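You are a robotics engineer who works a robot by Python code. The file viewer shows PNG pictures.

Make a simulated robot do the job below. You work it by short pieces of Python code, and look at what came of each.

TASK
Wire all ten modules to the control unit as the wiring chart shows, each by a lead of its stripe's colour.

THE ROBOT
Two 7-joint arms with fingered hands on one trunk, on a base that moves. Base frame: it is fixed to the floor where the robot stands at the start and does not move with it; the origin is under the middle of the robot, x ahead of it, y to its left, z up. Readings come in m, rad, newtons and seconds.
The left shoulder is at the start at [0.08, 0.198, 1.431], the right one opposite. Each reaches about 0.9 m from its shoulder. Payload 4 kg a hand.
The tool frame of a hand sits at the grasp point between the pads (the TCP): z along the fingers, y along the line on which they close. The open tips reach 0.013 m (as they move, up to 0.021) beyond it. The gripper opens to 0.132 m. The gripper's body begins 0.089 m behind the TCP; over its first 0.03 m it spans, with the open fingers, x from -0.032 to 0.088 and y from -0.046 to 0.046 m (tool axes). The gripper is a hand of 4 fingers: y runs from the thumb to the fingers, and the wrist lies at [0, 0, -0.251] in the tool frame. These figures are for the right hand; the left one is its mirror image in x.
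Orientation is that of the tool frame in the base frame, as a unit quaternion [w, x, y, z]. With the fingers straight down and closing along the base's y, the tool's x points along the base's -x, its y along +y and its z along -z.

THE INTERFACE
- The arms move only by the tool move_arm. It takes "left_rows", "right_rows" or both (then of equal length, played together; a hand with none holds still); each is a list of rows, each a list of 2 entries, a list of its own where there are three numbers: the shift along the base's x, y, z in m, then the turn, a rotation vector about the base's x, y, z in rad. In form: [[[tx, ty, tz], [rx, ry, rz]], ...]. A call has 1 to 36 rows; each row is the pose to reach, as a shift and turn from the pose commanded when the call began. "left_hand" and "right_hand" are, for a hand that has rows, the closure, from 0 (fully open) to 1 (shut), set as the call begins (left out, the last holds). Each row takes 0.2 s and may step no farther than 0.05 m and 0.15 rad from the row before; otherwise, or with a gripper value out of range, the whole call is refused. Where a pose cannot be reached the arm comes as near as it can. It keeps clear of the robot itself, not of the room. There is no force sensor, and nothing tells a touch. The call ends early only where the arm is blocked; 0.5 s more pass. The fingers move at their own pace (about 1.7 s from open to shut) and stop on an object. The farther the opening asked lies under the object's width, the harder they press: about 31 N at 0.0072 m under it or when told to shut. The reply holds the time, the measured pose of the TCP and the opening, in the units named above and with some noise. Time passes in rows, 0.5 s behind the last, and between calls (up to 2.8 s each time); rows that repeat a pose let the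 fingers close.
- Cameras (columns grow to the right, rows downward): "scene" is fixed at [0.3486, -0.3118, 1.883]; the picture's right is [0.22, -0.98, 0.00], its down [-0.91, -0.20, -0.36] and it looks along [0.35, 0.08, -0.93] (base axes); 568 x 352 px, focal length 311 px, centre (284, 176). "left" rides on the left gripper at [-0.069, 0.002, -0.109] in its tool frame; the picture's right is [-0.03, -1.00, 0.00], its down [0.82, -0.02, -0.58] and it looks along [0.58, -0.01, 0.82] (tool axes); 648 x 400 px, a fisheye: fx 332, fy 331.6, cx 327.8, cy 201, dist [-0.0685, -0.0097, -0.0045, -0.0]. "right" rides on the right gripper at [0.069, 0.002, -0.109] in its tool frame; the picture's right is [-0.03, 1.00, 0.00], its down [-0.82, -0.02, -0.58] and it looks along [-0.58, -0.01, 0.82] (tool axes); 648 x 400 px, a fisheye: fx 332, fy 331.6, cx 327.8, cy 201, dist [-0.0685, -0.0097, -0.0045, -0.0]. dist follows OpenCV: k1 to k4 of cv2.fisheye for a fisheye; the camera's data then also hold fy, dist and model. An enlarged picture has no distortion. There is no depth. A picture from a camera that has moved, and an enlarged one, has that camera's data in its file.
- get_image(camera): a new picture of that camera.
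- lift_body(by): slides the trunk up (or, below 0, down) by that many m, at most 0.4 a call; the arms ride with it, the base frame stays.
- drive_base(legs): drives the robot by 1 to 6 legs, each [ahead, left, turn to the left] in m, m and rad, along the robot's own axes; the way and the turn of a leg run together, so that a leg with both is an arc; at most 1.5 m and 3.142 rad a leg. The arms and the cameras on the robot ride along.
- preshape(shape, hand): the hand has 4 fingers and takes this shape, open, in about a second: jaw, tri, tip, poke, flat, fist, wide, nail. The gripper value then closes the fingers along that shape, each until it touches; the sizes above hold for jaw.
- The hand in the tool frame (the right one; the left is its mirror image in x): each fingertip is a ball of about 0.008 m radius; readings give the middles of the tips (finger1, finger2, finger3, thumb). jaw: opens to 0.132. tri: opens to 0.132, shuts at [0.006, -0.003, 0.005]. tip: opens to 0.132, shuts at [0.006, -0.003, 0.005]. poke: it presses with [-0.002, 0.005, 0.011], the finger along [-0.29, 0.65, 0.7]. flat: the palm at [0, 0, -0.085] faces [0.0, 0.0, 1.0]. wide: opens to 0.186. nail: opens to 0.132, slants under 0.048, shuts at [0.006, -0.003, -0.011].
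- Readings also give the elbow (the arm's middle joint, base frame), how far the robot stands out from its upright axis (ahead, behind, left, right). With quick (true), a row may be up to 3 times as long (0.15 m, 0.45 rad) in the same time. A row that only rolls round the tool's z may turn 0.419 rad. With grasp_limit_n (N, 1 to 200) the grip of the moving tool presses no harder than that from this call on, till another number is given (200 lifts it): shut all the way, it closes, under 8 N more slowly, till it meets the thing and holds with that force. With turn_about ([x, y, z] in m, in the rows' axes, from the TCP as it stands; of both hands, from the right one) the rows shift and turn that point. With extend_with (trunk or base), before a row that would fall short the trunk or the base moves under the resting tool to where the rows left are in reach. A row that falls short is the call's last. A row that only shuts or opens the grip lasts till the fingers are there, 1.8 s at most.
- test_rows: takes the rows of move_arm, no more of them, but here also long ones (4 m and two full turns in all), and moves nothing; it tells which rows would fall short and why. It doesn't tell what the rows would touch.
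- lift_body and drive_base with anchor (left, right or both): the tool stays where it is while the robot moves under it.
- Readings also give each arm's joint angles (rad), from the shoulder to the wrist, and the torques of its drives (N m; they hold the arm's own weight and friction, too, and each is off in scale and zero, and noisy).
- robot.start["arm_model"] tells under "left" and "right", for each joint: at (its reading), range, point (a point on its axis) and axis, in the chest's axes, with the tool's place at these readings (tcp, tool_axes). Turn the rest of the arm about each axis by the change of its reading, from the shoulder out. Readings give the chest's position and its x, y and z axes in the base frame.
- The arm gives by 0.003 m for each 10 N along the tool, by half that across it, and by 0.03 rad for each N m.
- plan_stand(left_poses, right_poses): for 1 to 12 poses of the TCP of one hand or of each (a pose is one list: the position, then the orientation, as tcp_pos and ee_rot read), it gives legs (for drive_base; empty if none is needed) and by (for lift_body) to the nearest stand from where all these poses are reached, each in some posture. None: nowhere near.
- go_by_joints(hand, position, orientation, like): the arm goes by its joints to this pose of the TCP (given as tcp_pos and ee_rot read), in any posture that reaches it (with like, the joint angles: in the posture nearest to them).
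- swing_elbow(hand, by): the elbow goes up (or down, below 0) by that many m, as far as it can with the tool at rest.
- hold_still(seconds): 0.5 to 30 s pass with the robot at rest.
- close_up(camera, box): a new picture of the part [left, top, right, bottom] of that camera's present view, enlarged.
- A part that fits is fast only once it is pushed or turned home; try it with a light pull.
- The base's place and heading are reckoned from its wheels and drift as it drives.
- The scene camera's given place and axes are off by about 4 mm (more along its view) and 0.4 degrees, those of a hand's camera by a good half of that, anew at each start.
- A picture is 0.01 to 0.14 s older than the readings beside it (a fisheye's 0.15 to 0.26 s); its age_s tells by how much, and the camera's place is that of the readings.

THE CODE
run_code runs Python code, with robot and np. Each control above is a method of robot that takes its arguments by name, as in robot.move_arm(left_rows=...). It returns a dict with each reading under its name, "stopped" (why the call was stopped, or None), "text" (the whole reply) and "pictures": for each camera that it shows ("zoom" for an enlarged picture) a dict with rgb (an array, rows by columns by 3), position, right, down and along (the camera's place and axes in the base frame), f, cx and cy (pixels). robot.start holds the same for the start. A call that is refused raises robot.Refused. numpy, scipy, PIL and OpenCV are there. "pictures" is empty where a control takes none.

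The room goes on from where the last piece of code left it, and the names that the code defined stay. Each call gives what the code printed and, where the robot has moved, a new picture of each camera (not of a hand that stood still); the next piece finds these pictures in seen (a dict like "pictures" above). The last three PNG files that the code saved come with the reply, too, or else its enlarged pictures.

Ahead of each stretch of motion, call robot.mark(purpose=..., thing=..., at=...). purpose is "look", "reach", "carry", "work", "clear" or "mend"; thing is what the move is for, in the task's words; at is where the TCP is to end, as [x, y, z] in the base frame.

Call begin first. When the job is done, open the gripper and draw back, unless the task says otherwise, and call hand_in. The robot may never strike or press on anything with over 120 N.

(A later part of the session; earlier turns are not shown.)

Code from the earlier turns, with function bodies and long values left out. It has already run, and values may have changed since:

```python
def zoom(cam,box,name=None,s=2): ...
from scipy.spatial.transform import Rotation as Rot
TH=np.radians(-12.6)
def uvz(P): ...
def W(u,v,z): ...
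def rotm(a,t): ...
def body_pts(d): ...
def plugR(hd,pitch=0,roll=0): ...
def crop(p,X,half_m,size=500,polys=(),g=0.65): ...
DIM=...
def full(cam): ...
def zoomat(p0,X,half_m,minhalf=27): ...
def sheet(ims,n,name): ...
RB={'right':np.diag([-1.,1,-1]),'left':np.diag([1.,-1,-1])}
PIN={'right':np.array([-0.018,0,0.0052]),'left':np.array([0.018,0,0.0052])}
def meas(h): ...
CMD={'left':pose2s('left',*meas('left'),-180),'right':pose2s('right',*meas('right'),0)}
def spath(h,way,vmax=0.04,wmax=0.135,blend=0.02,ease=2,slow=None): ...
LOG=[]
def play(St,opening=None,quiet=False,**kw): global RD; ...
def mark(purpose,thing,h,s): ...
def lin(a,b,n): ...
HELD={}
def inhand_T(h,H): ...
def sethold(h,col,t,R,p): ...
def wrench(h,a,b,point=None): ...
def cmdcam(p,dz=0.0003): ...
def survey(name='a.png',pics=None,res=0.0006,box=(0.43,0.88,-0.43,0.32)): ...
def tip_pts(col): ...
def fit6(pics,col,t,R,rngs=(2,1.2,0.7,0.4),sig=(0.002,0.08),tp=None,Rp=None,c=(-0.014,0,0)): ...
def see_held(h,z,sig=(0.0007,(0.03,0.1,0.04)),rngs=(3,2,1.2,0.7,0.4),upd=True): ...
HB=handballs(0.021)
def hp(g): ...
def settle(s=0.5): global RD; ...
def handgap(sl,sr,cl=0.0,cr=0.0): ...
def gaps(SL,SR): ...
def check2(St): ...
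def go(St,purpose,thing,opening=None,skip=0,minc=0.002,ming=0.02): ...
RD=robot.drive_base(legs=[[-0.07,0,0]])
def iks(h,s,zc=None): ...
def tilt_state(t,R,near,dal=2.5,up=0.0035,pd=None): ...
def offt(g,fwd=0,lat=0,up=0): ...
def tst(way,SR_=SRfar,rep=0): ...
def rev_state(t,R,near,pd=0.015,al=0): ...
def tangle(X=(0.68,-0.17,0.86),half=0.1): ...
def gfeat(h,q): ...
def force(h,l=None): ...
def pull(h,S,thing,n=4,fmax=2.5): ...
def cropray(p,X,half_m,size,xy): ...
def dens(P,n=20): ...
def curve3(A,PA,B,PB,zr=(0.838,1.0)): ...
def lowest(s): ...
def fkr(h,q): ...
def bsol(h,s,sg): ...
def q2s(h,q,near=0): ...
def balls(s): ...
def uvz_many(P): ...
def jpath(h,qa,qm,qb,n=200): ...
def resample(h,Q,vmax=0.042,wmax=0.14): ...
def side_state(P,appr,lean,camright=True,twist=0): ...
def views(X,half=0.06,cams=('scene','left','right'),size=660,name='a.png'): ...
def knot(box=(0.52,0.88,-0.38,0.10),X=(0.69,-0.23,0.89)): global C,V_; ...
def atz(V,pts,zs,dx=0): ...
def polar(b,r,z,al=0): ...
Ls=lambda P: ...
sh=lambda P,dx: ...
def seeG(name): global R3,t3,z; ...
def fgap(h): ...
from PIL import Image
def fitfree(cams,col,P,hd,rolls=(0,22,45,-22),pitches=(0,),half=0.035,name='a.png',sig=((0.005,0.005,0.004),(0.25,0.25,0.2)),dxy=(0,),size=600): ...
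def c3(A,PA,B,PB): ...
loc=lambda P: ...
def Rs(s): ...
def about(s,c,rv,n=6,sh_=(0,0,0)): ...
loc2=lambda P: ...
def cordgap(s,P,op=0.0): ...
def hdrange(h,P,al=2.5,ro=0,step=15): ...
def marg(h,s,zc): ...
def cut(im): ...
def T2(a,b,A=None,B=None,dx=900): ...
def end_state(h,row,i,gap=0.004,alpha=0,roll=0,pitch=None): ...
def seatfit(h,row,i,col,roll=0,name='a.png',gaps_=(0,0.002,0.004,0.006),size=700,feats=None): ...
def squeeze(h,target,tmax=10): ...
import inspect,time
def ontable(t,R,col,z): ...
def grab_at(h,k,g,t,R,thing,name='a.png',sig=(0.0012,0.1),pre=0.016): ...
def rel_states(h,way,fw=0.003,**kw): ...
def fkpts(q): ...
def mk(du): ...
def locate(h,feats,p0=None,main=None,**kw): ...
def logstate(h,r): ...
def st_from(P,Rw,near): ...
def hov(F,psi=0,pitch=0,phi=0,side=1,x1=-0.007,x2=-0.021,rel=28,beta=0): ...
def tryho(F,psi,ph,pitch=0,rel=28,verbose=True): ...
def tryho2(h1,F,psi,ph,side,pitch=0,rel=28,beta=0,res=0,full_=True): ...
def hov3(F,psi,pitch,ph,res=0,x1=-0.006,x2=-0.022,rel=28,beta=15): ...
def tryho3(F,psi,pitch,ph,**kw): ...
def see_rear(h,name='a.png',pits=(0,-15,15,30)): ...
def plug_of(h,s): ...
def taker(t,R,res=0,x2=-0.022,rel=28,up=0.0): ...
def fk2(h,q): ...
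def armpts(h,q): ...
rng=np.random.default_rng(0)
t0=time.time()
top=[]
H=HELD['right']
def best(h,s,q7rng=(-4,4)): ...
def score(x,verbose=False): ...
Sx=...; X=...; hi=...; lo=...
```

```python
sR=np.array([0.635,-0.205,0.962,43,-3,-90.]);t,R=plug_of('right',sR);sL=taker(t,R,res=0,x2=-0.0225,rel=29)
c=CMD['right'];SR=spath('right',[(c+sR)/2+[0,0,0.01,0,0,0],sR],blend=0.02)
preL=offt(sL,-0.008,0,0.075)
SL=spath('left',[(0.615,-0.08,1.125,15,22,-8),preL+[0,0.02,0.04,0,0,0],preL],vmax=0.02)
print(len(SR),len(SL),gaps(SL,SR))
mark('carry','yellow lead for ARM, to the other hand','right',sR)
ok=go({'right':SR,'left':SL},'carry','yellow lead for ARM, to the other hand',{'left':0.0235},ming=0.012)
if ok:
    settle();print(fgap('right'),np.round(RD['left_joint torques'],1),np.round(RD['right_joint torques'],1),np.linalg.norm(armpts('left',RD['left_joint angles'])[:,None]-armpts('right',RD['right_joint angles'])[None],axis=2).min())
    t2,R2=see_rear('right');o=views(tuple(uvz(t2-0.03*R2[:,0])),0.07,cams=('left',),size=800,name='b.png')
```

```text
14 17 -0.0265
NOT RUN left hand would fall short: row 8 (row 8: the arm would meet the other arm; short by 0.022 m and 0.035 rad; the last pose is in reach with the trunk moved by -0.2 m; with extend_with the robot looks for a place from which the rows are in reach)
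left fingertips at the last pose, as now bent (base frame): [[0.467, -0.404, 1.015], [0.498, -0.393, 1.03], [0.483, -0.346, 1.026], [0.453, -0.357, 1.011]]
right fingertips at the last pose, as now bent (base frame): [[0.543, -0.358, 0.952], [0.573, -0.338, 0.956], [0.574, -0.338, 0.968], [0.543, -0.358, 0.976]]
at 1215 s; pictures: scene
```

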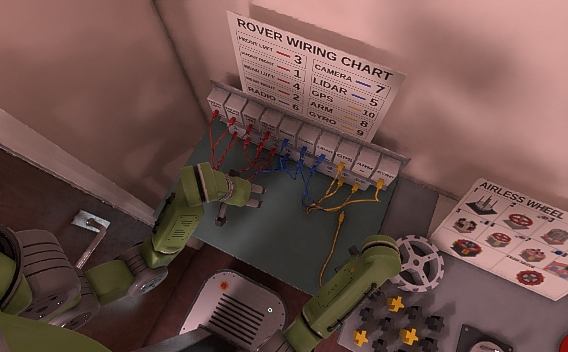

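```python
c0=CMD['left'].copy();w1=np.array([0.635,0.0,1.135,12,20,-10])
A=np.array(lin(c0,w1,10));CMD['left']=w1;B=spath('left',[(0.60,-0.12,1.125,22,24,-7),preL+[0,0.015,0.03,0,0,0],preL],vmax=0.03);CMD['left']=c0
SL=np.r_[A,B];print(len(SR),len(SL),gaps(SL,SR))
ok=go({'right':SR,'left':SL},'carry','yellow lead for ARM, to the other hand',{'left':0.0235},ming=0.012)
if ok:
    settle();print(fgap('right'),np.round(RD['left_joint torques'],1),np.round(RD['right_joint torques'],1),np.linalg.norm(armpts('left',RD['left_joint angles'])[:,None]-armpts('right',RD['right_joint angles'])[None],axis=2).min())
    t2,R2=see_rear('right');o=views(tuple(uvz(t2-0.03*R2[:,0])),0.07,cams=('left',),size=800,name='b.png')
```

```text
14 22 0.0348
right t=1220.1 [ 0.6347 -0.2066  0.9629] [ 43.2  -2.9 -89.9] err mm [-0.3 -1.6  0.9] deg [0.2 0.1 0.1] w=8.5 q [-0.89 -0.31  0.38  1.32  0.88  2.1   1.  ]
left t=1220.1 [ 0.5583 -0.2526  1.0284] [32.  25.1 -5.6] err mm [-0.6  0.3 -0.2] deg [ 0.2 -0.1 -0.1] w=23.8 q [-1.19  0.18  0.74  1.13  1.58  2.61  2.02]
(np.float64(10.7), np.float64(22.8)) [ 0.  13.1 13.   4.7 -0.6 -0.2  0.1] [ 0.8  4.8  7.6  6.9 -1.  -0.4 -0. ] 0.16601396726421033
[-29.22   1.04  -3.58   0.47  -8.87  85.84] 67 0.77
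at 1221 s; pictures: scene, right, left, a.png, b.png
```

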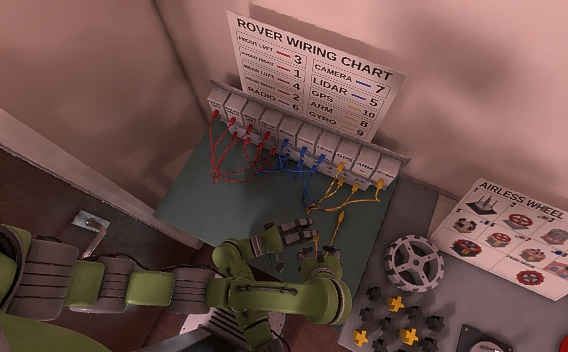

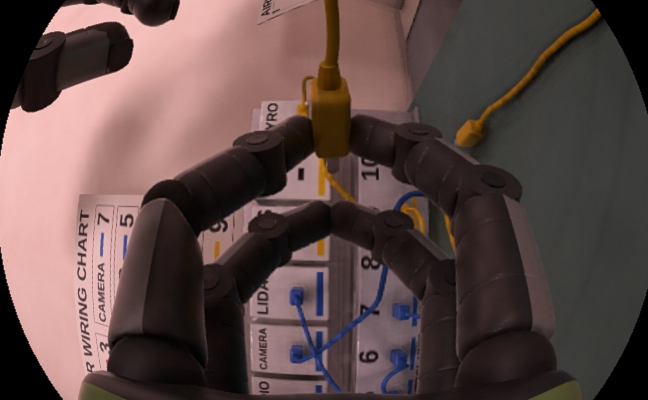

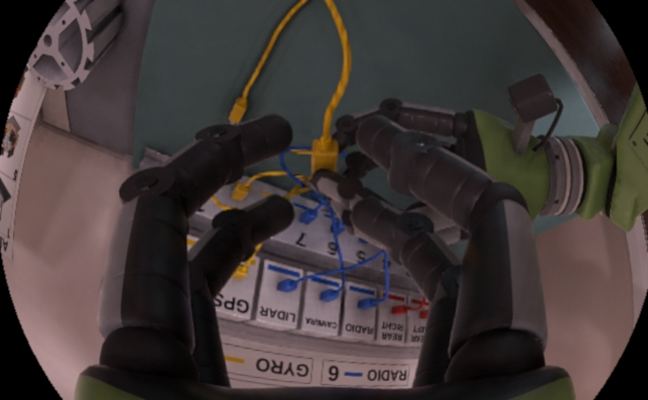

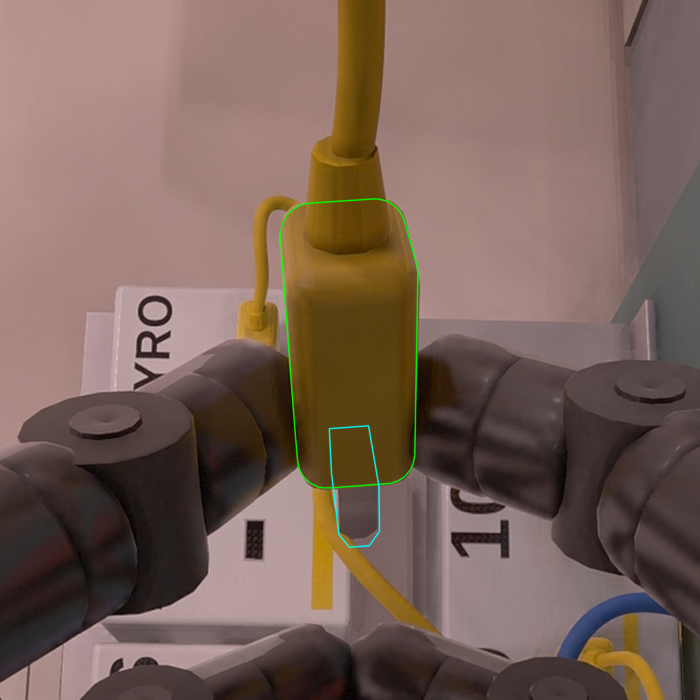

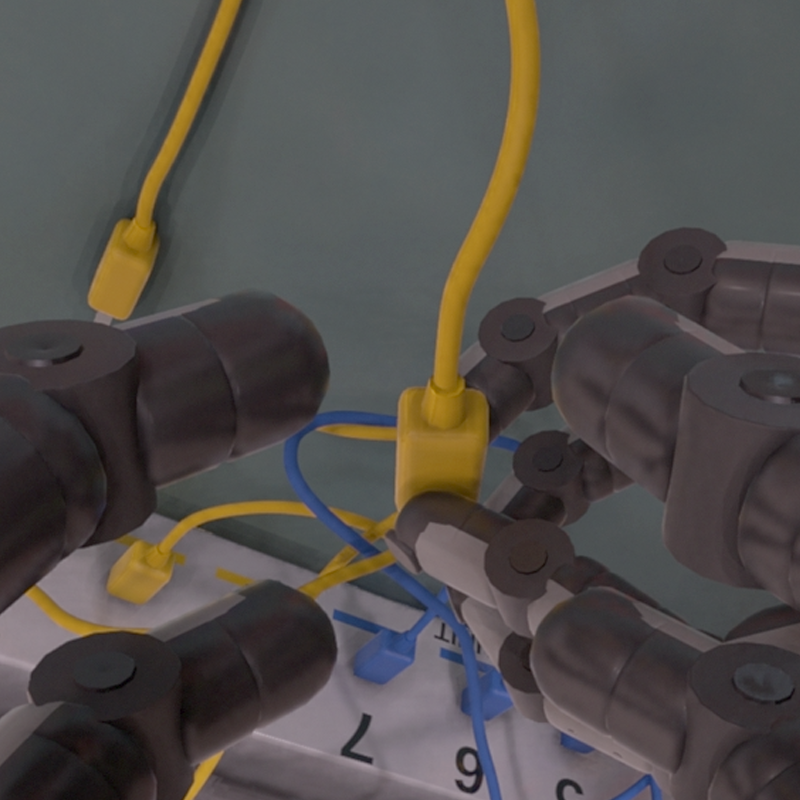

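```python
Hr=HELD['right'];B_=RB['right']
Hr['R']=B_@Rot.from_euler('ZYX',[0.8,13.8,86],degrees=True).as_matrix();Hr['t']=PIN['right']+B_@np.array([-0.0297,0.0007,-0.003]);print(inhand_T('right',Hr))
pr,Rr=meas('right');tP,RP=pr+Rr@Hr['t'],Rr@Hr['R'];print(uvz(tP).round(4),Rot.from_matrix(plugR(TH).T@RP).as_euler('ZYX',degrees=True).round(1))
def see_from_left(tP,RP,name='a.png',sig=((0.003,0.003,0.002),(0.05,0.05,0.08))):
    z=cmdcam(zoomat(cmdcam(full('left')),tP-0.02*RP[:,0],0.04));res=[]
    for dx in(-0.002,0.002):
        for dy in(-0.002,0.002): res.append(fit6([z],'Y',tP+RP[:,0]*dx+RP[:,1]*dy,RP,(3,2,1.2,0.7,0.4),sig))
    t6,R6,n,e,sd=max(res,key=lambda o:o[2]);print('n',n,round(e,2),uvz(t6).round(4),(uvz(t6-tP)*1000).round(1),Rot.from_matrix(plugR(TH).T@R6).as_euler('ZYX',degrees=True).round(1),(sd[:3]*1000).round(1))
    Image.fromarray(crop(z,tP-0.02*RP[:,0],0.04,700,[(t6+body_pts(DIM['Y'])@R6.T,(0,255,0),True)])).save(name);return t6,R6
t6,R6=see_from_left(tP,RP)
sL=taker(t6,R6,res=0,x2=-0.0225,rel=29);print(sL,handgap(sL,CMD['right'],0.0,0.007))
```

```text
[-29.7   0.7  -3.    0.8 -13.8  86. ]
[ 0.6151 -0.2291  0.9636] [29.4  3.6 -4.8]
n 65 0.26 [ 0.615  -0.2283  0.9637] [-0.1  0.8  0.1] [26.7  3.2 -5. ] [1.  0.2 0.7]
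[ 0.5949 -0.2384  0.965  29.4415 25.6389 -5.5773] (0.001, (np.int64(3), np.int64(28)))
at 1221 s; pictures: a.png
```

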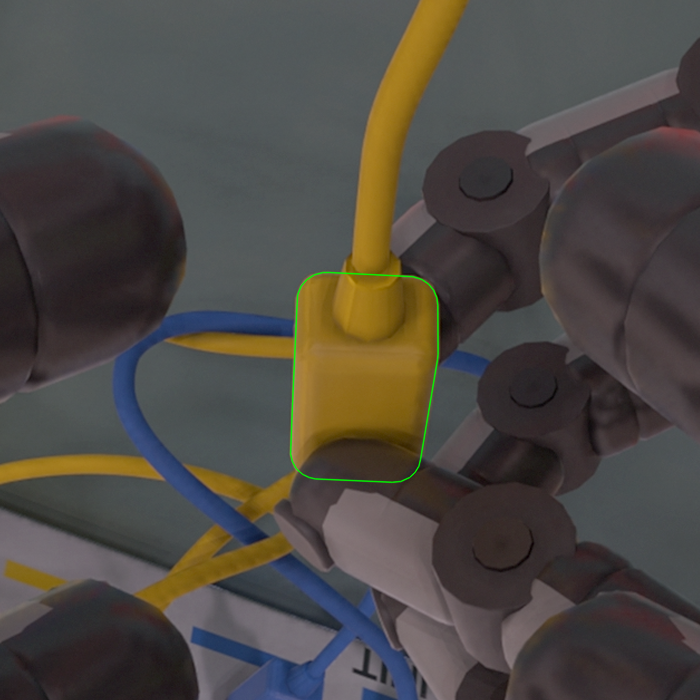

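```python
h='left';sL=taker(t6,R6,res=0,x2=-0.022,rel=29.5)
S=spath(h,[offt(sL,-0.007,0,0.016),offt(sL,-0.004,0,0.004),sL],vmax=0.016,blend=0.004,ease=0,slow=(0.012,0.005))
print(gaps(S,[CMD['right']]),check2({h:S}).split('\n')[0]);b=LOG[-1]
mark('reach','yellow lead for ARM, take over the plug',h,sL)
ok=play({h:S});settle();print(wrench(h,b,LOG[-1])[0].round(1),wrench('right',b,LOG[-1])[0].round(1))
t6,R6=see_from_left(t6,R6,sig=((0.002,0.002,0.0015),(0.05,0.05,0.08)));print(((taker(t6,R6,res=0,x2=-0.022,rel=29.5)-CMD[h])*[1000,1000,1000,1,1,1]).round(1))
o=views(tuple(uvz(t6-0.02*R6[:,0])),0.04,cams=('right',),size=700,name='b.png')
```

```text
0.0016 every row is in reach
left t=1222.6 [ 0.5966 -0.2392  0.9648] [29.9 26.3 -5.7] err mm [ 1.3 -1.1 -0.1] deg [ 0.4  0.2 -0.1] w=23.8 q [-1.11  0.21  0.5   1.23  1.83  2.29  2.2 ]
[ 0.1  0.2 -0.1] [ 0.5 -0.5  0.1]
n 59 0.55 [ 0.6149 -0.2287  0.9632] [-0.  -0.5 -0.5] [26.   4.4 -4.3] [0.6 0.2 0.3]
[-0.1 -0.2 -0.  -1.1 -1.1  0.8]
at 1223 s; pictures: scene, left, a.png, b.png
```

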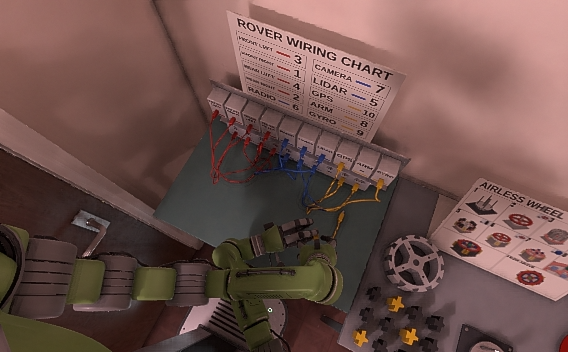

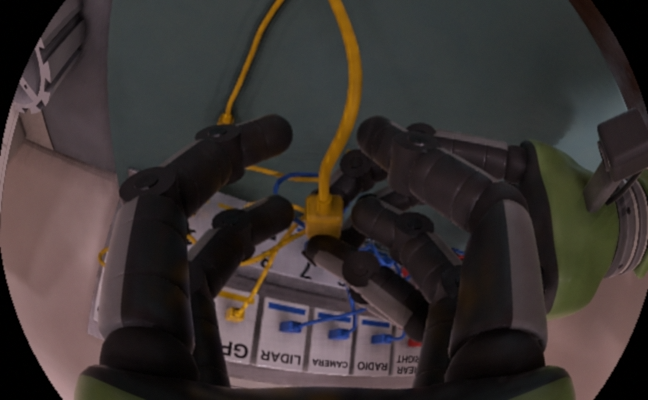

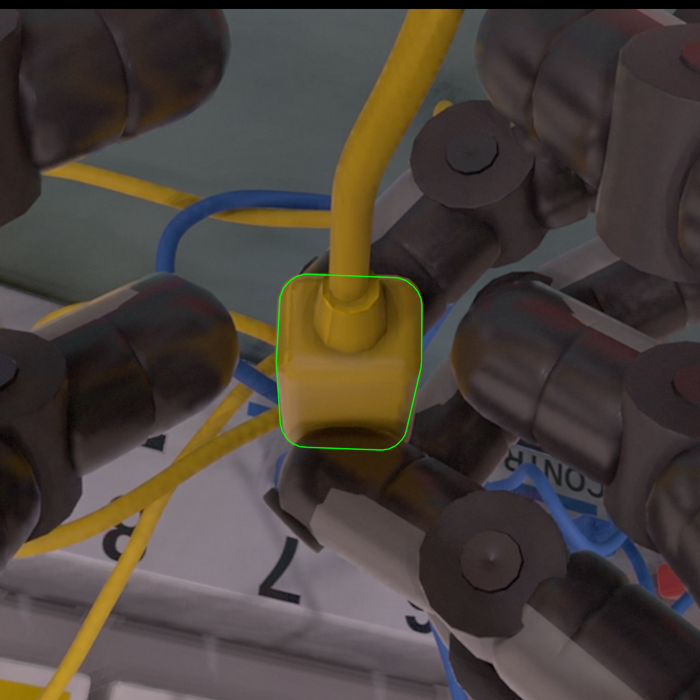

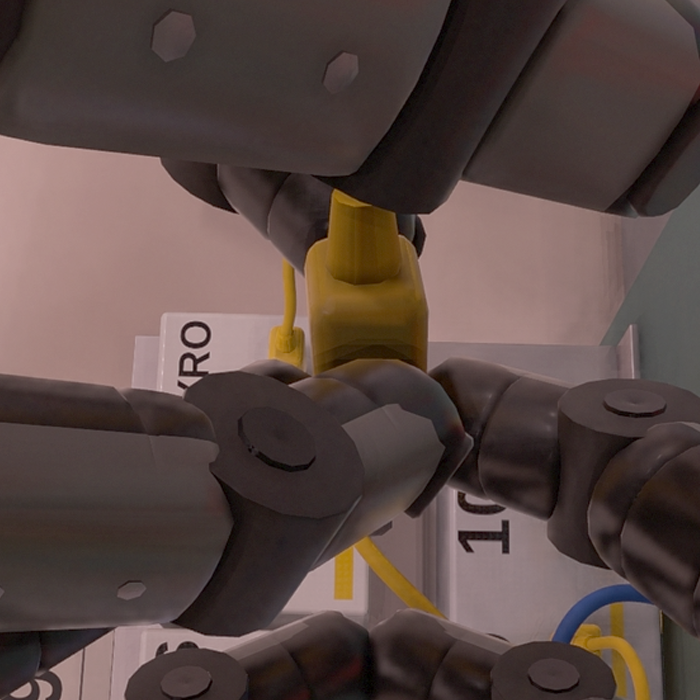

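```python
g=CMD[h]+[0,-0.0002,0.0014,-0.8,0,0.6];b=LOG[-1]
play({h:[g]*3},{h:DIM['Y']['W']-0.0078},quiet=True);print(fgap(h),wrench(h,b,LOG[-1])[0].round(1))
squeeze(h,26.0,tmax=9);print(wrench(h,b,LOG[-1])[0].round(1),fgap('right'))
t6,R6=see_from_left(t6,R6,sig=((0.0015,0.0015,0.001),(0.05,0.05,0.08)))
o=views(tuple(uvz(t6-0.02*R6[:,0])),0.04,cams=('right',),size=700,name='b.png')
```

```text
(np.float64(28.4), np.float64(19.5)) [ 0.3  0.1 -0.1]
1225.7 (np.float64(27.5), np.float64(22.9)) 0.0088
1227.2 (np.float64(26.6), np.float64(22.9)) 0.0089
1228.7 (np.float64(24.4), np.float64(22.9)) 0.0089
[ 1.  -1.1 -0.6] (np.float64(12.0), np.float64(22.5))
n 68 0.51 [ 0.6148 -0.2298  0.9603] [-0.2 -1.  -2.9] [25.9 13.  -4. ] [0.6 0.1 0.3]
at 1229 s; pictures: scene, left, a.png, b.png
```

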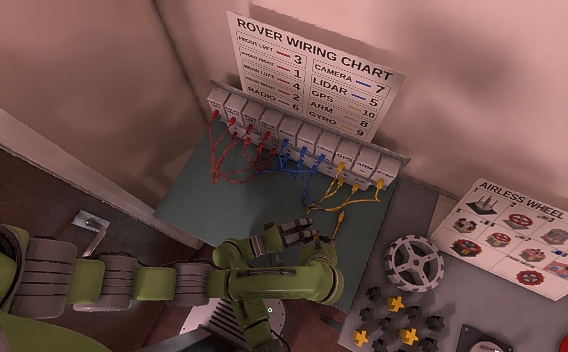

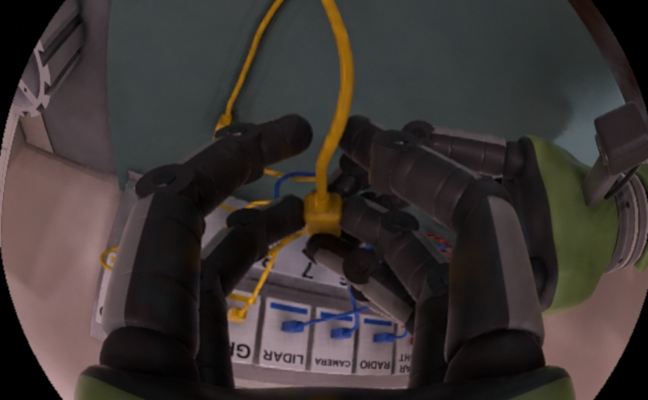

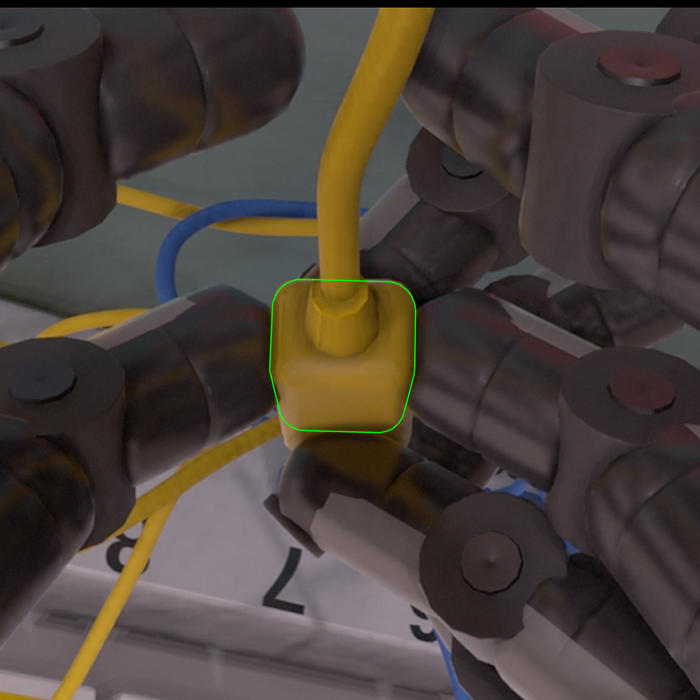

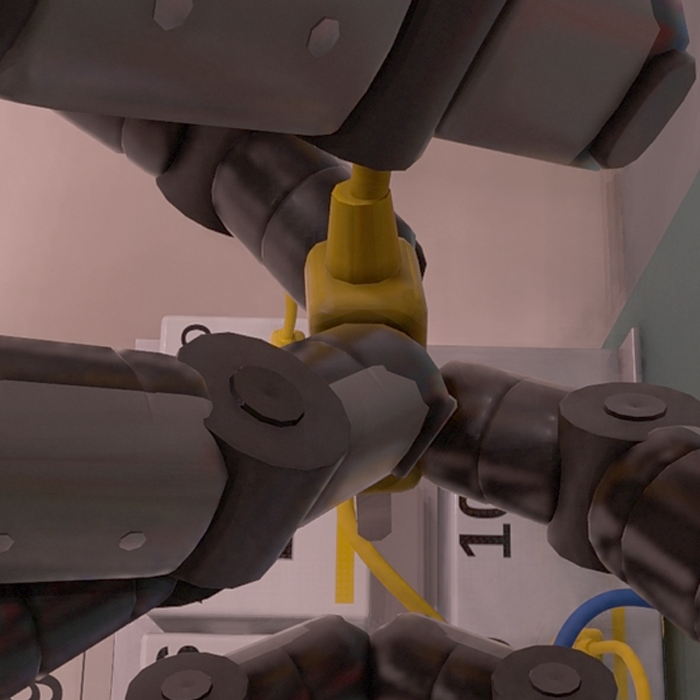

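```python
ims=[Image.fromarray(full(c)['rgb']) for c in ('scene','left','right')]
sheet([im.resize((972,600)) for im in ims[1:]],2,'a.png')
z=zoom('scene',[130,20,470,230]);Image.fromarray(z['rgb']).save('b.png');print(z['rgb'].shape)
for h in ('left','right'):
    print(h,fk2(h,LOG[-1][h+'_joint angles']).round(3),np.round(LOG[-1][h+'_joint angles'],2))
print(RD['chest position'])
```

```text
            ok=abs(a[1])<tol+0.0004 and abs(a[2]-DZ[col])<(0.002 if col=='R' else 0.0015) and a[0]>-0.0095 and abs(e[0])<2.2 and (abs(e[1])<(6 if col=='R' else 4) or (it>0 and abs(e[1])<9)) and (col=='R' or abs(e[2])<2)
            if ok: break
            if it==2: return bad('CHECK mouth')
            if not to_mouth(h,row,i,ahead=-0.003,amin=amin): return False
            settle();look(h,row,i,name=None,size=450)
        ims.append(cv2.resize(L['im'],(450,450)));c=CMD[h].copy();base=LOG[-1]
        s1=c+[0.0032-a[0],-a[1],DZ[col]-a[2],0,0,0];s0=s1.copy();s0[0]=c[0]+max(0,-a[0]-0.0018)
        if not play({h:[s0]+lin(s0,s1,3)},quiet=True): return False
        settle();F_=wrench(h,base,LOG[-1])[0];print('mouth force',F_.round(1));a,f,e=look(h,row,i,name=None,size=450);LAST[h]['base']=base
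        ims.append(LAST[h]['im'])
        if HELD[h]['n']<38 or (a[0]<(0.0003 if col=='R' else 0.0014) and F_[0]>2.0) or (col=='R' and a[0]<0.0014 and (abs(a[1])>0.0007 or abs(a[2])>0.0009)) or abs(a[1])>0.0013 or abs(a[2])>0.0022 or F_[0]>4.5: return bad('NOT IN THE MOUTH')
    L=LAST[h];base=L['base'];L['cmd']=CMD[h].copy();c=CMD[h].copy()
    s2=level_state(h,row,i,0.0062);s3=level_state(h,row,i,Lt+pressd);s3[4]=max(s3[4],alpha);s3[2]+=0.0004
    if col=='R':
        ex=float(np.clip((L['R'].T@(W(*L['tp'][:3])-L['t']))[2]-0.0015,0,0.0015));s2[2]-=ex*0.6;s3[2]-=ex+0.0004;print('lowered',round(ex*1000,1))
    if not play({h:lin(c,s2,int(max(2,np.ceil(abs(s2[2]-c[2])/0.0018))))+lin(s2,s3,int(np.ceil((s3[0]-s2[0])/0.003)))},quiet=True): return False
    F_=wrench(h,base,LOG[-1])[0];print('push force',F_.round(1))
    g=seated(h,row,i,name=None,size=450)
    if HELD[h]['n']<38 or g<-0.0016: return bad('ODD FIT')
    if 0.0011<g<0.005 or F_[0]<8.5:
        g=press(h,row,i,float(np.clip(g+0.0008,0.0018,0.003)),name=None)
        if HELD[h]['n']<38: return bad('ODD FIT')
    if g>0.0011: return bad('NOT HOME')
    ims.append(cv2.resize(LAST[h]['im'],(450,450)))
    L=LAST[h];lag=CMD[h][0]-L['tp'][0]+OFFU[h];g0=g
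    play({h:lin(CMD[h],CMD[h]+[-(lag+0.003),0,0,0,0,0],3)},quiet=True);settle();F_=wrench(h,base,LOG[-1])[0]
    g=seated(h,row,i,name=None,size=450);print('pull force',F_.round(1))
    if HELD[h]['n']<38 or g>0.0013 or g<-0.0016: return bad('CAME LOOSE?')
    ims.append(LAST[h]['im']);sheet(ims[-3:],3,'a.png');USED.add((row,i));print('SEATED',row,i);return True

(352, 568, 3)
left [[ 0.264  0.141  1.481]
 [ 0.264  0.141  1.381]
 [ 0.28   0.11   1.217]
 [ 0.34  -0.014  1.114]
 [ 0.385 -0.107  1.114]
 [ 0.47  -0.282  1.187]
 [ 0.5   -0.272  1.125]
 [ 0.579 -0.248  0.963]] [-1.12  0.21  0.5   1.22  1.82  2.3   2.19]
right [[ 0.263 -0.254  1.481]
 [ 0.263 -0.254  1.381]
 [ 0.23  -0.294  1.222]
 [ 0.26  -0.258  1.056]
 [ 0.316 -0.19   1.002]
 [ 0.445 -0.032  0.963]
 [ 0.493 -0.083  0.963]
 [ 0.617 -0.215  0.963]] [-0.89 -0.31  0.38  1.32  0.88  2.1   1.  ]
[0.1686, -0.0966, 1.3813]
at 1229 s; pictures: a.png, b.png
```

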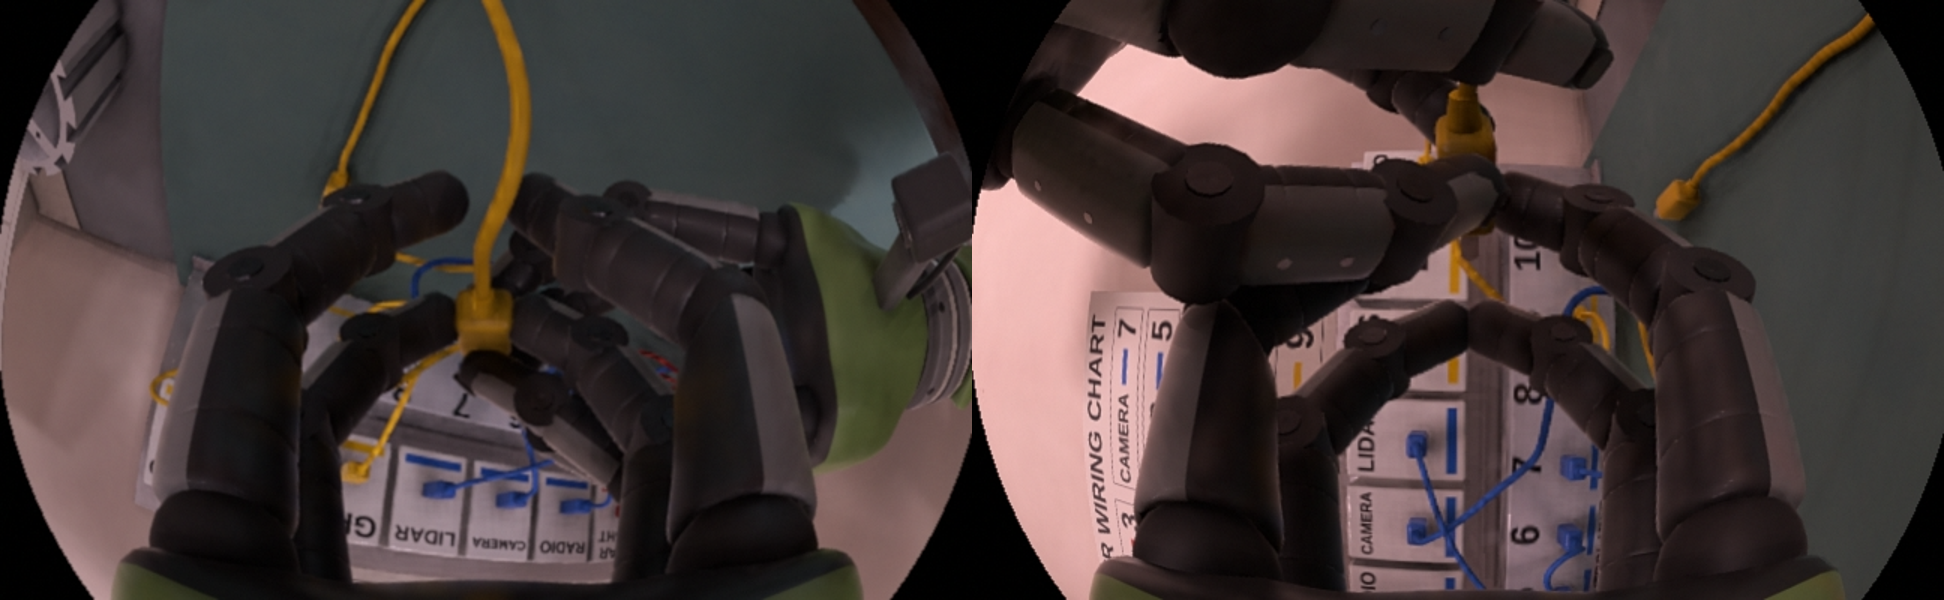

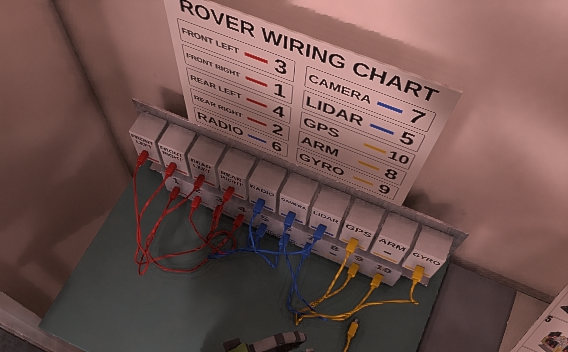

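```python
c=CMD['right'].copy()
e=offt(c,0,0,0.065)
S=np.r_[[c,c],spath('right',[offt(c,0,0,0.02),e],vmax=0.02,blend=0.005)]
print(len(S),e.round(3),check2({'right':S}),[handgap(CMD['left'],s)[0] for s in S])
for q in iks('right',e): print(np.round(q,2) if not isinstance(q,tuple) else q)
```

```text
7 [  0.591  -0.157   0.962  43.     -3.    -90.   ] every row is in reach
right fingertips at the last pose, as now bent (base frame): [[0.51, -0.302, 0.952], [0.54, -0.282, 0.956], [0.54, -0.281, 0.968], [0.511, -0.302, 0.975]] [0.0012, 0.0012, 0.001, 0.0012, -0.003, 0.0048, 0.0091]
(np.float64(0.10559249999999998), array([-1.098 ,  0.0913, -0.3482,  1.6824, -0.5553, -2.4702, -0.5072]))
(np.float64(0.10559249999999998), array([-1.098 ,  0.0913, -0.3482,  1.6824,  0.663 ,  2.4701,  0.7111]))
(np.float64(0.211185), array([-1.098 ,  0.0373, -0.2426,  1.6334, -0.5561, -2.4704, -0.5097]))
(np.float64(0.211185), array([-1.098 ,  0.0373, -0.2426,  1.6334,  0.6618,  2.4704,  0.7081]))
(np.float64(0.31677750000000005), array([-1.098 , -0.0159, -0.137 ,  1.5804, -0.5559, -2.4704, -0.5091]))
(np.float64(0.31677750000000005), array([-1.098 , -0.0159, -0.137 ,  1.5804,  0.6621,  2.4703,  0.7089]))
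(np.float64(0.3924016698065782), array([-1.098 , -0.0683, -0.0314,  1.5233, -0.5548, -2.4699, -0.5053]))
(np.float64(0.392440254740857), array([-1.098 , -0.0683, -0.0314,  1.5233,  0.6638,  2.4699,  0.7133]))
(np.float64(0.3931995637319292), array([-1.098 , -0.1199,  0.0742,  1.4622, -0.5529, -2.4691, -0.4984]))
(np.float64(0.3932381486662089), array([-1.098 , -0.1199,  0.0742,  1.4622,  0.667 ,  2.4691,  0.7214]))
(np.float64(0.39442344499590876), array([-1.098 , -0.1704,  0.1798,  1.3969, -0.5501, -2.4679, -0.4884]))
(np.float64(0.3944620299301884), array([-1.098 , -0.1704,  0.1798,  1.3969,  0.6716,  2.4679,  0.7333]))
(np.float64(0.39614438427735843), array([-1.098 , -0.2199,  0.2854,  1.3272, -0.5466, -2.4662, -0.4754]))
(np.float64(0.3961829692116381), array([-1.098 , -0.2199,  0.2854,  1.3272,  0.6777,  2.4662,  0.7489]))
(np.float64(0.39845604334951235), array([-1.098 , -0.2681,  0.391 ,  1.253 , -0.5424, -2.4639, -0.4593]))
(np.float64(0.398494628283792), array([-1.098 , -0.2681,  0.391 ,  1.253 ,  0.6853,  2.4638,  0.7684]))
(np.float64(0.40147548157734336), array([-1.098 , -0.3147,  0.4965,  1.174 , -0.5376, -2.4609, -0.4403]))
(np.float64(0.401514066511623), array([-1.098 , -0.3147,  0.4965,  1.174 ,  0.6947,  2.4608,  0.7919]))
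(np.float64(0.40534487977752276), array([-1.098 , -0.3595,  0.6021,  1.0896, -0.5323, -2.457 , -0.4185]))
(np.float64(0.4053834647118024), array([-1.098 , -0.3595,  0.6021,  1.0896,  0.7058,  2.457 ,  0.8196]))
(np.float64(0.4102349567704713), array([-1.098 , -0.4018,  0.7077,  0.9995, -0.5266, -2.4521, -0.3937]))
(np.float64(0.41027354170475094), array([-1.098 , -0.4018,  0.7077,  0.9995,  0.7188,  2.4521,  0.8517]))
(np.float64(0.4163514906950554), array([-1.098 , -0.4413,  0.8133,  0.9027, -0.5206, -2.446 , -0.3661]))
(np.float64(0.41639007562933594), array([-1.098 , -0.4413,  0.8133,  0.9027,  0.7339,  2.4459,  0.8884]))
(np.float64(0.4239476568074143), array([-1.098 , -0.4769,  0.9189,  0.7983, -0.5145, -2.4384, -0.3355]))
(np.float64(0.42398624174169397), array([-1.098 , -0.4769,  0.9189,  0.7983,  0.7512,  2.4384,  0.9302]))
(np.float64(0.43334778888752323), array([-1.098 , -0.5075,  1.0245,  0.6846, -0.5084, -2.429 , -0.3018]))
(np.float64(0.4333863738218029), array([-1.098 , -0.5075,  1.0245,  0.6846,  0.7711,  2.429 ,  0.9777]))
(np.float64(0.44499537277796586), array([-1.098 , -0.5316,  1.1301,  0.5592, -0.5025, -2.4173, -0.2646]))
(np.float64(0.44503395771224463), array([-1.098 , -0.5316,  1.1301,  0.5592,  0.794 ,  2.4173,  1.0319]))
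(np.float64(0.38339593778834846), array([-1.098 , -0.5463,  1.2357,  0.4183, -0.4971, -2.4028, -0.2231]))
(np.float64(0.38339593778834846), array([-1.098 , -0.5463,  1.2357,  0.4183,  0.8205,  2.4027,  1.0944]))
(np.float64(0.2199675961475549), array([-1.098 , -0.547 ,  1.3413,  0.2549, -0.4923, -2.3841, -0.1759]))
(np.float64(0.2199675961475549), array([-1.098 , -0.547 ,  1.3413,  0.2549,  0.8519,  2.3841,  1.1682]))
(np.float64(0.018499161661865493), array([-1.098 , -0.5238,  1.4469,  0.0534, -0.4885, -2.3589, -0.1192]))
(np.float64(0.018499161661865493), array([-1.098 , -0.5238,  1.4469,  0.0534,  0.8911,  2.3588,  1.2605]))
at 1229 s; pictures: scene
```

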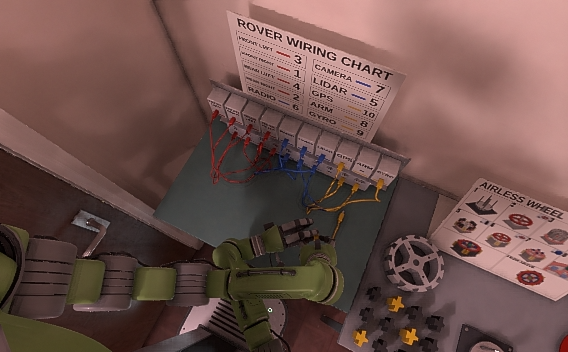

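```python
c=CMD['right'].copy()
for f1,f2 in((0,0),(0.004,0.010),(0.008,0.015),(0.010,0.02)):
    way=[offt(c,f1,0,0.022),offt(c,f2,0,0.065)]
    S=np.r_[[c,c],spath('right',way,vmax=0.012,blend=0.005)]
    print(f1,f2,[(handgap(CMD['left'],s,0.004,0)) for s in S])
print(HB[:40].round(3))
```

```text
0 0 [(0.0015, (np.int64(4), np.int64(28))), (0.0015, (np.int64(4), np.int64(28))), (0.0016, (np.int64(4), np.int64(28))), (0.0014, (np.int64(3), np.int64(27))), (-0.0008, (np.int64(2), np.int64(24))), (-0.0023, (np.int64(2), np.int64(24))), (0.004, (np.int64(3), np.int64(24))), (0.0084, (np.int64(3), np.int64(24))), (0.0115, (np.int64(3), np.int64(24)))]
0.004 0.01 [(0.0015, (np.int64(4), np.int64(28))), (0.0015, (np.int64(4), np.int64(28))), (0.0022, (np.int64(4), np.int64(28))), (0.003, (np.int64(3), np.int64(27))), (0.004, (np.int64(1), np.int64(24))), (0.0024, (np.int64(2), np.int64(24))), (0.0053, (np.int64(2), np.int64(24))), (0.0118, (np.int64(2), np.int64(24))), (0.0163, (np.int64(3), np.int64(24))), (0.0188, (np.int64(3), np.int64(24)))]
0.008 0.015 [(0.0015, (np.int64(4), np.int64(28))), (0.0015, (np.int64(4), np.int64(28))), (0.0029, (np.int64(4), np.int64(28))), (0.0049, (np.int64(3), np.int64(27))), (0.0071, (np.int64(1), np.int64(24))), (0.0065, (np.int64(2), np.int64(24))), (0.0092, (np.int64(2), np.int64(24))), (0.0153, (np.int64(2), np.int64(24))), (0.0204, (np.int64(3), np.int64(24))), (0.0229, (np.int64(3), np.int64(24)))]
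0.01 0.02 [(0.0015, (np.int64(4), np.int64(28))), (0.0015, (np.int64(4), np.int64(28))), (0.0033, (np.int64(4), np.int64(28))), (0.0058, (np.int64(3), np.int64(27))), (0.0088, (np.int64(1), np.int64(24))), (0.0091, (np.int64(2), np.int64(24))), (0.0124, (np.int64(2), np.int64(24))), (0.0187, (np.int64(2), np.int64(24))), (0.0246, (np.int64(3), np.int64(24))), (0.0272, (np.int64(3), np.int64(24)))]
[[ 0.     0.019  0.     0.008]
 [ 0.     0.026  0.008  0.008]
 [ 0.     0.034  0.015  0.01 ]
 [ 0.     0.039  0.033  0.011]
 [ 0.     0.044  0.05   0.012]
 [ 0.     0.038  0.072  0.013]
 [ 0.     0.031  0.098  0.015]
 [ 0.     0.02   0.125  0.017]
 [ 0.    -0.019  0.     0.008]
 [ 0.    -0.026  0.008  0.008]
 [ 0.    -0.034  0.015  0.01 ]
 [ 0.    -0.039  0.033  0.011]
 [ 0.    -0.044  0.05   0.012]
 [ 0.    -0.038  0.072  0.013]
 [ 0.    -0.031  0.098  0.015]
 [ 0.    -0.02   0.125  0.017]
 [-0.036  0.019  0.     0.008]
 [-0.036  0.026  0.008  0.008]
 [-0.036  0.034  0.015  0.01 ]
 [-0.036  0.039  0.033  0.011]
 [-0.036  0.044  0.05   0.012]
 [-0.036  0.038  0.072  0.013]
 [-0.036  0.031  0.098  0.015]
 [-0.036  0.02   0.125  0.017]
 [-0.036 -0.019  0.     0.008]
 [-0.036 -0.026  0.008  0.008]
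 [-0.036 -0.034  0.015  0.01 ]
 [-0.036 -0.039  0.033  0.011]
 [-0.036 -0.044  0.05   0.012]
 [-0.036 -0.038  0.072  0.013]
 [-0.036 -0.031  0.098  0.015]
 [-0.036 -0.02   0.125  0.017]
 [-0.018  0.     0.15   0.04 ]
 [-0.018  0.     0.19   0.045]
 [-0.09   0.     0.118  0.024]]
at 1229 s; pictures: none, as the robot has not moved
```

```python
c=CMD['right'].copy()
way=[offt(c,0.008,0,0.022),offt(c,0.018,0,0.068)]
S=np.r_[[c,c],spath('right',way,vmax=0.018,blend=0.005)]
print(check2({'right':S}))
mark('clear','yellow lead (ARM)', 'right',S[-1])
play({'right':S},{'right':0.0235})
settle()
print(fgap('left'),force('left'),force('right'))
z=cmdcam(zoomat(cmdcam(full('left')),W(0.60,-0.236,0.965),0.04))
t0=W(0.615,-0.229,0.963);R0=plugR(TH+np.radians(26),np.radians(-4),np.radians(-4))
t6,R6=see_from_left(t0,R0)
```

```text
every row is in reach
right fingertips at the last pose, as now bent (base frame): [[0.524, -0.291, 0.951], [0.554, -0.271, 0.955], [0.554, -0.269, 0.967], [0.525, -0.29, 0.974]]
right t=1231.6 [ 0.6011 -0.1459  0.9611] [ 43.2  -2.9 -89.9] err mm [-0.6 -2.9  0. ] deg [0.2 0.1 0.1] w=23.8 q [-1.09 -0.21  0.38  1.2   0.7   2.44  0.79]
(np.float64(25.4), np.float64(22.9)) [ 0.9 -1.7 -1.6] [-4.9  0.2  2.2]
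n 80 0.45 [ 0.6158 -0.2284  0.9636] [0.8 0.6 0.6] [28.2  4.2 -4.2] [0.6 0.1 0.3]
at 1232 s; pictures: scene, right, a.png
```

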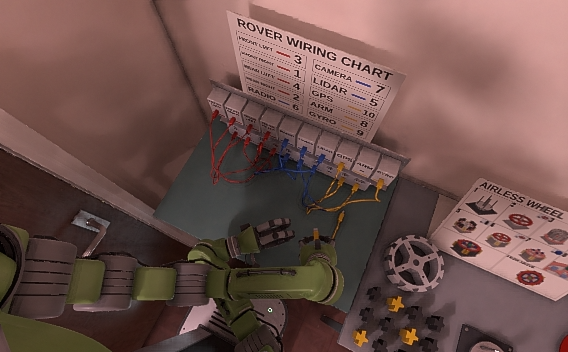

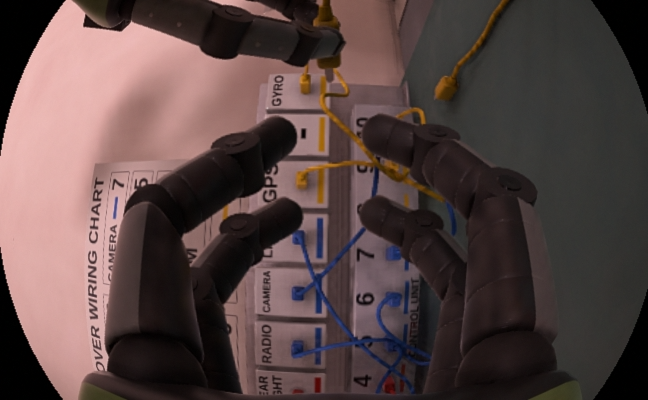

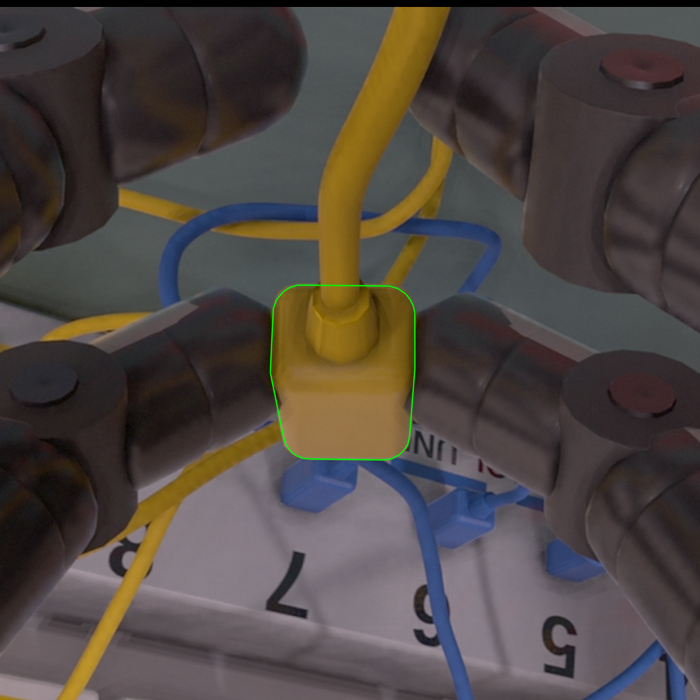

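```python
z=cmdcam(zoomat(cmdcam(full('left')),t6-0.014*R6[:,0],0.03))
sethold('left','Y',t6,R6,z);t7,R7=see_held('left',z)
zr=cmdcam(zoomat(cmdcam(full('right')),t7-0.014*R7[:,0],0.035))
ims=[crop(q,t7-0.014*R7[:,0],0.035,650,[(t7+body_pts(DIM['Y'])@R7.T,(0,255,0),True),(t7+tip_pts('Y')@R7.T,(0,255,255),True)]) for q in (z,zr)]
sheet(ims,2,'a.png')
tb,Rb=fitfree(['scene','right'],'Y',(0.722,-0.29,0.848),3,rolls=(0,45,90,-45),name='b.png',dxy=(-0.005,0,0.005))
C=survey('c.png',res=0.0005,box=(0.45,0.88,-0.43,0.0))
```

```text
held [ 18.88  -0.03 -12.82   2.26 -30.49   1.33] n 72 res 0.54
face [ 0.7376 -0.2876  0.8471] ypr [ 0.9 -0.2 88.5] n 173 0.39 low -1.0
0 R [0.8573 0.1902] 0 n 54 area 221
1 R [0.8542 0.1358] 5 n 35 area 234
2 R [0.8459 0.0813] 8 n 28 area 266
3 R [0.8476 0.0292] 0 n 24 area 223
4 B [ 0.85   -0.0256] 0 n 37 area 249
5 B [ 0.854  -0.0798] 2 n 38 area 259
6 B [ 0.8501 -0.1341] 1 n 34 area 232
7 Y [ 0.8475 -0.2412] -4 n 19 area 227
8 Y [ 0.8471 -0.2953] -8 n 22 area 236
9 Y [ 0.736  -0.2869] 4 n 28 area 448
10 Y [ 0.6408 -0.2293] 30 n 37 area 428
at 1232 s; pictures: a.png, b.png, c.png
```

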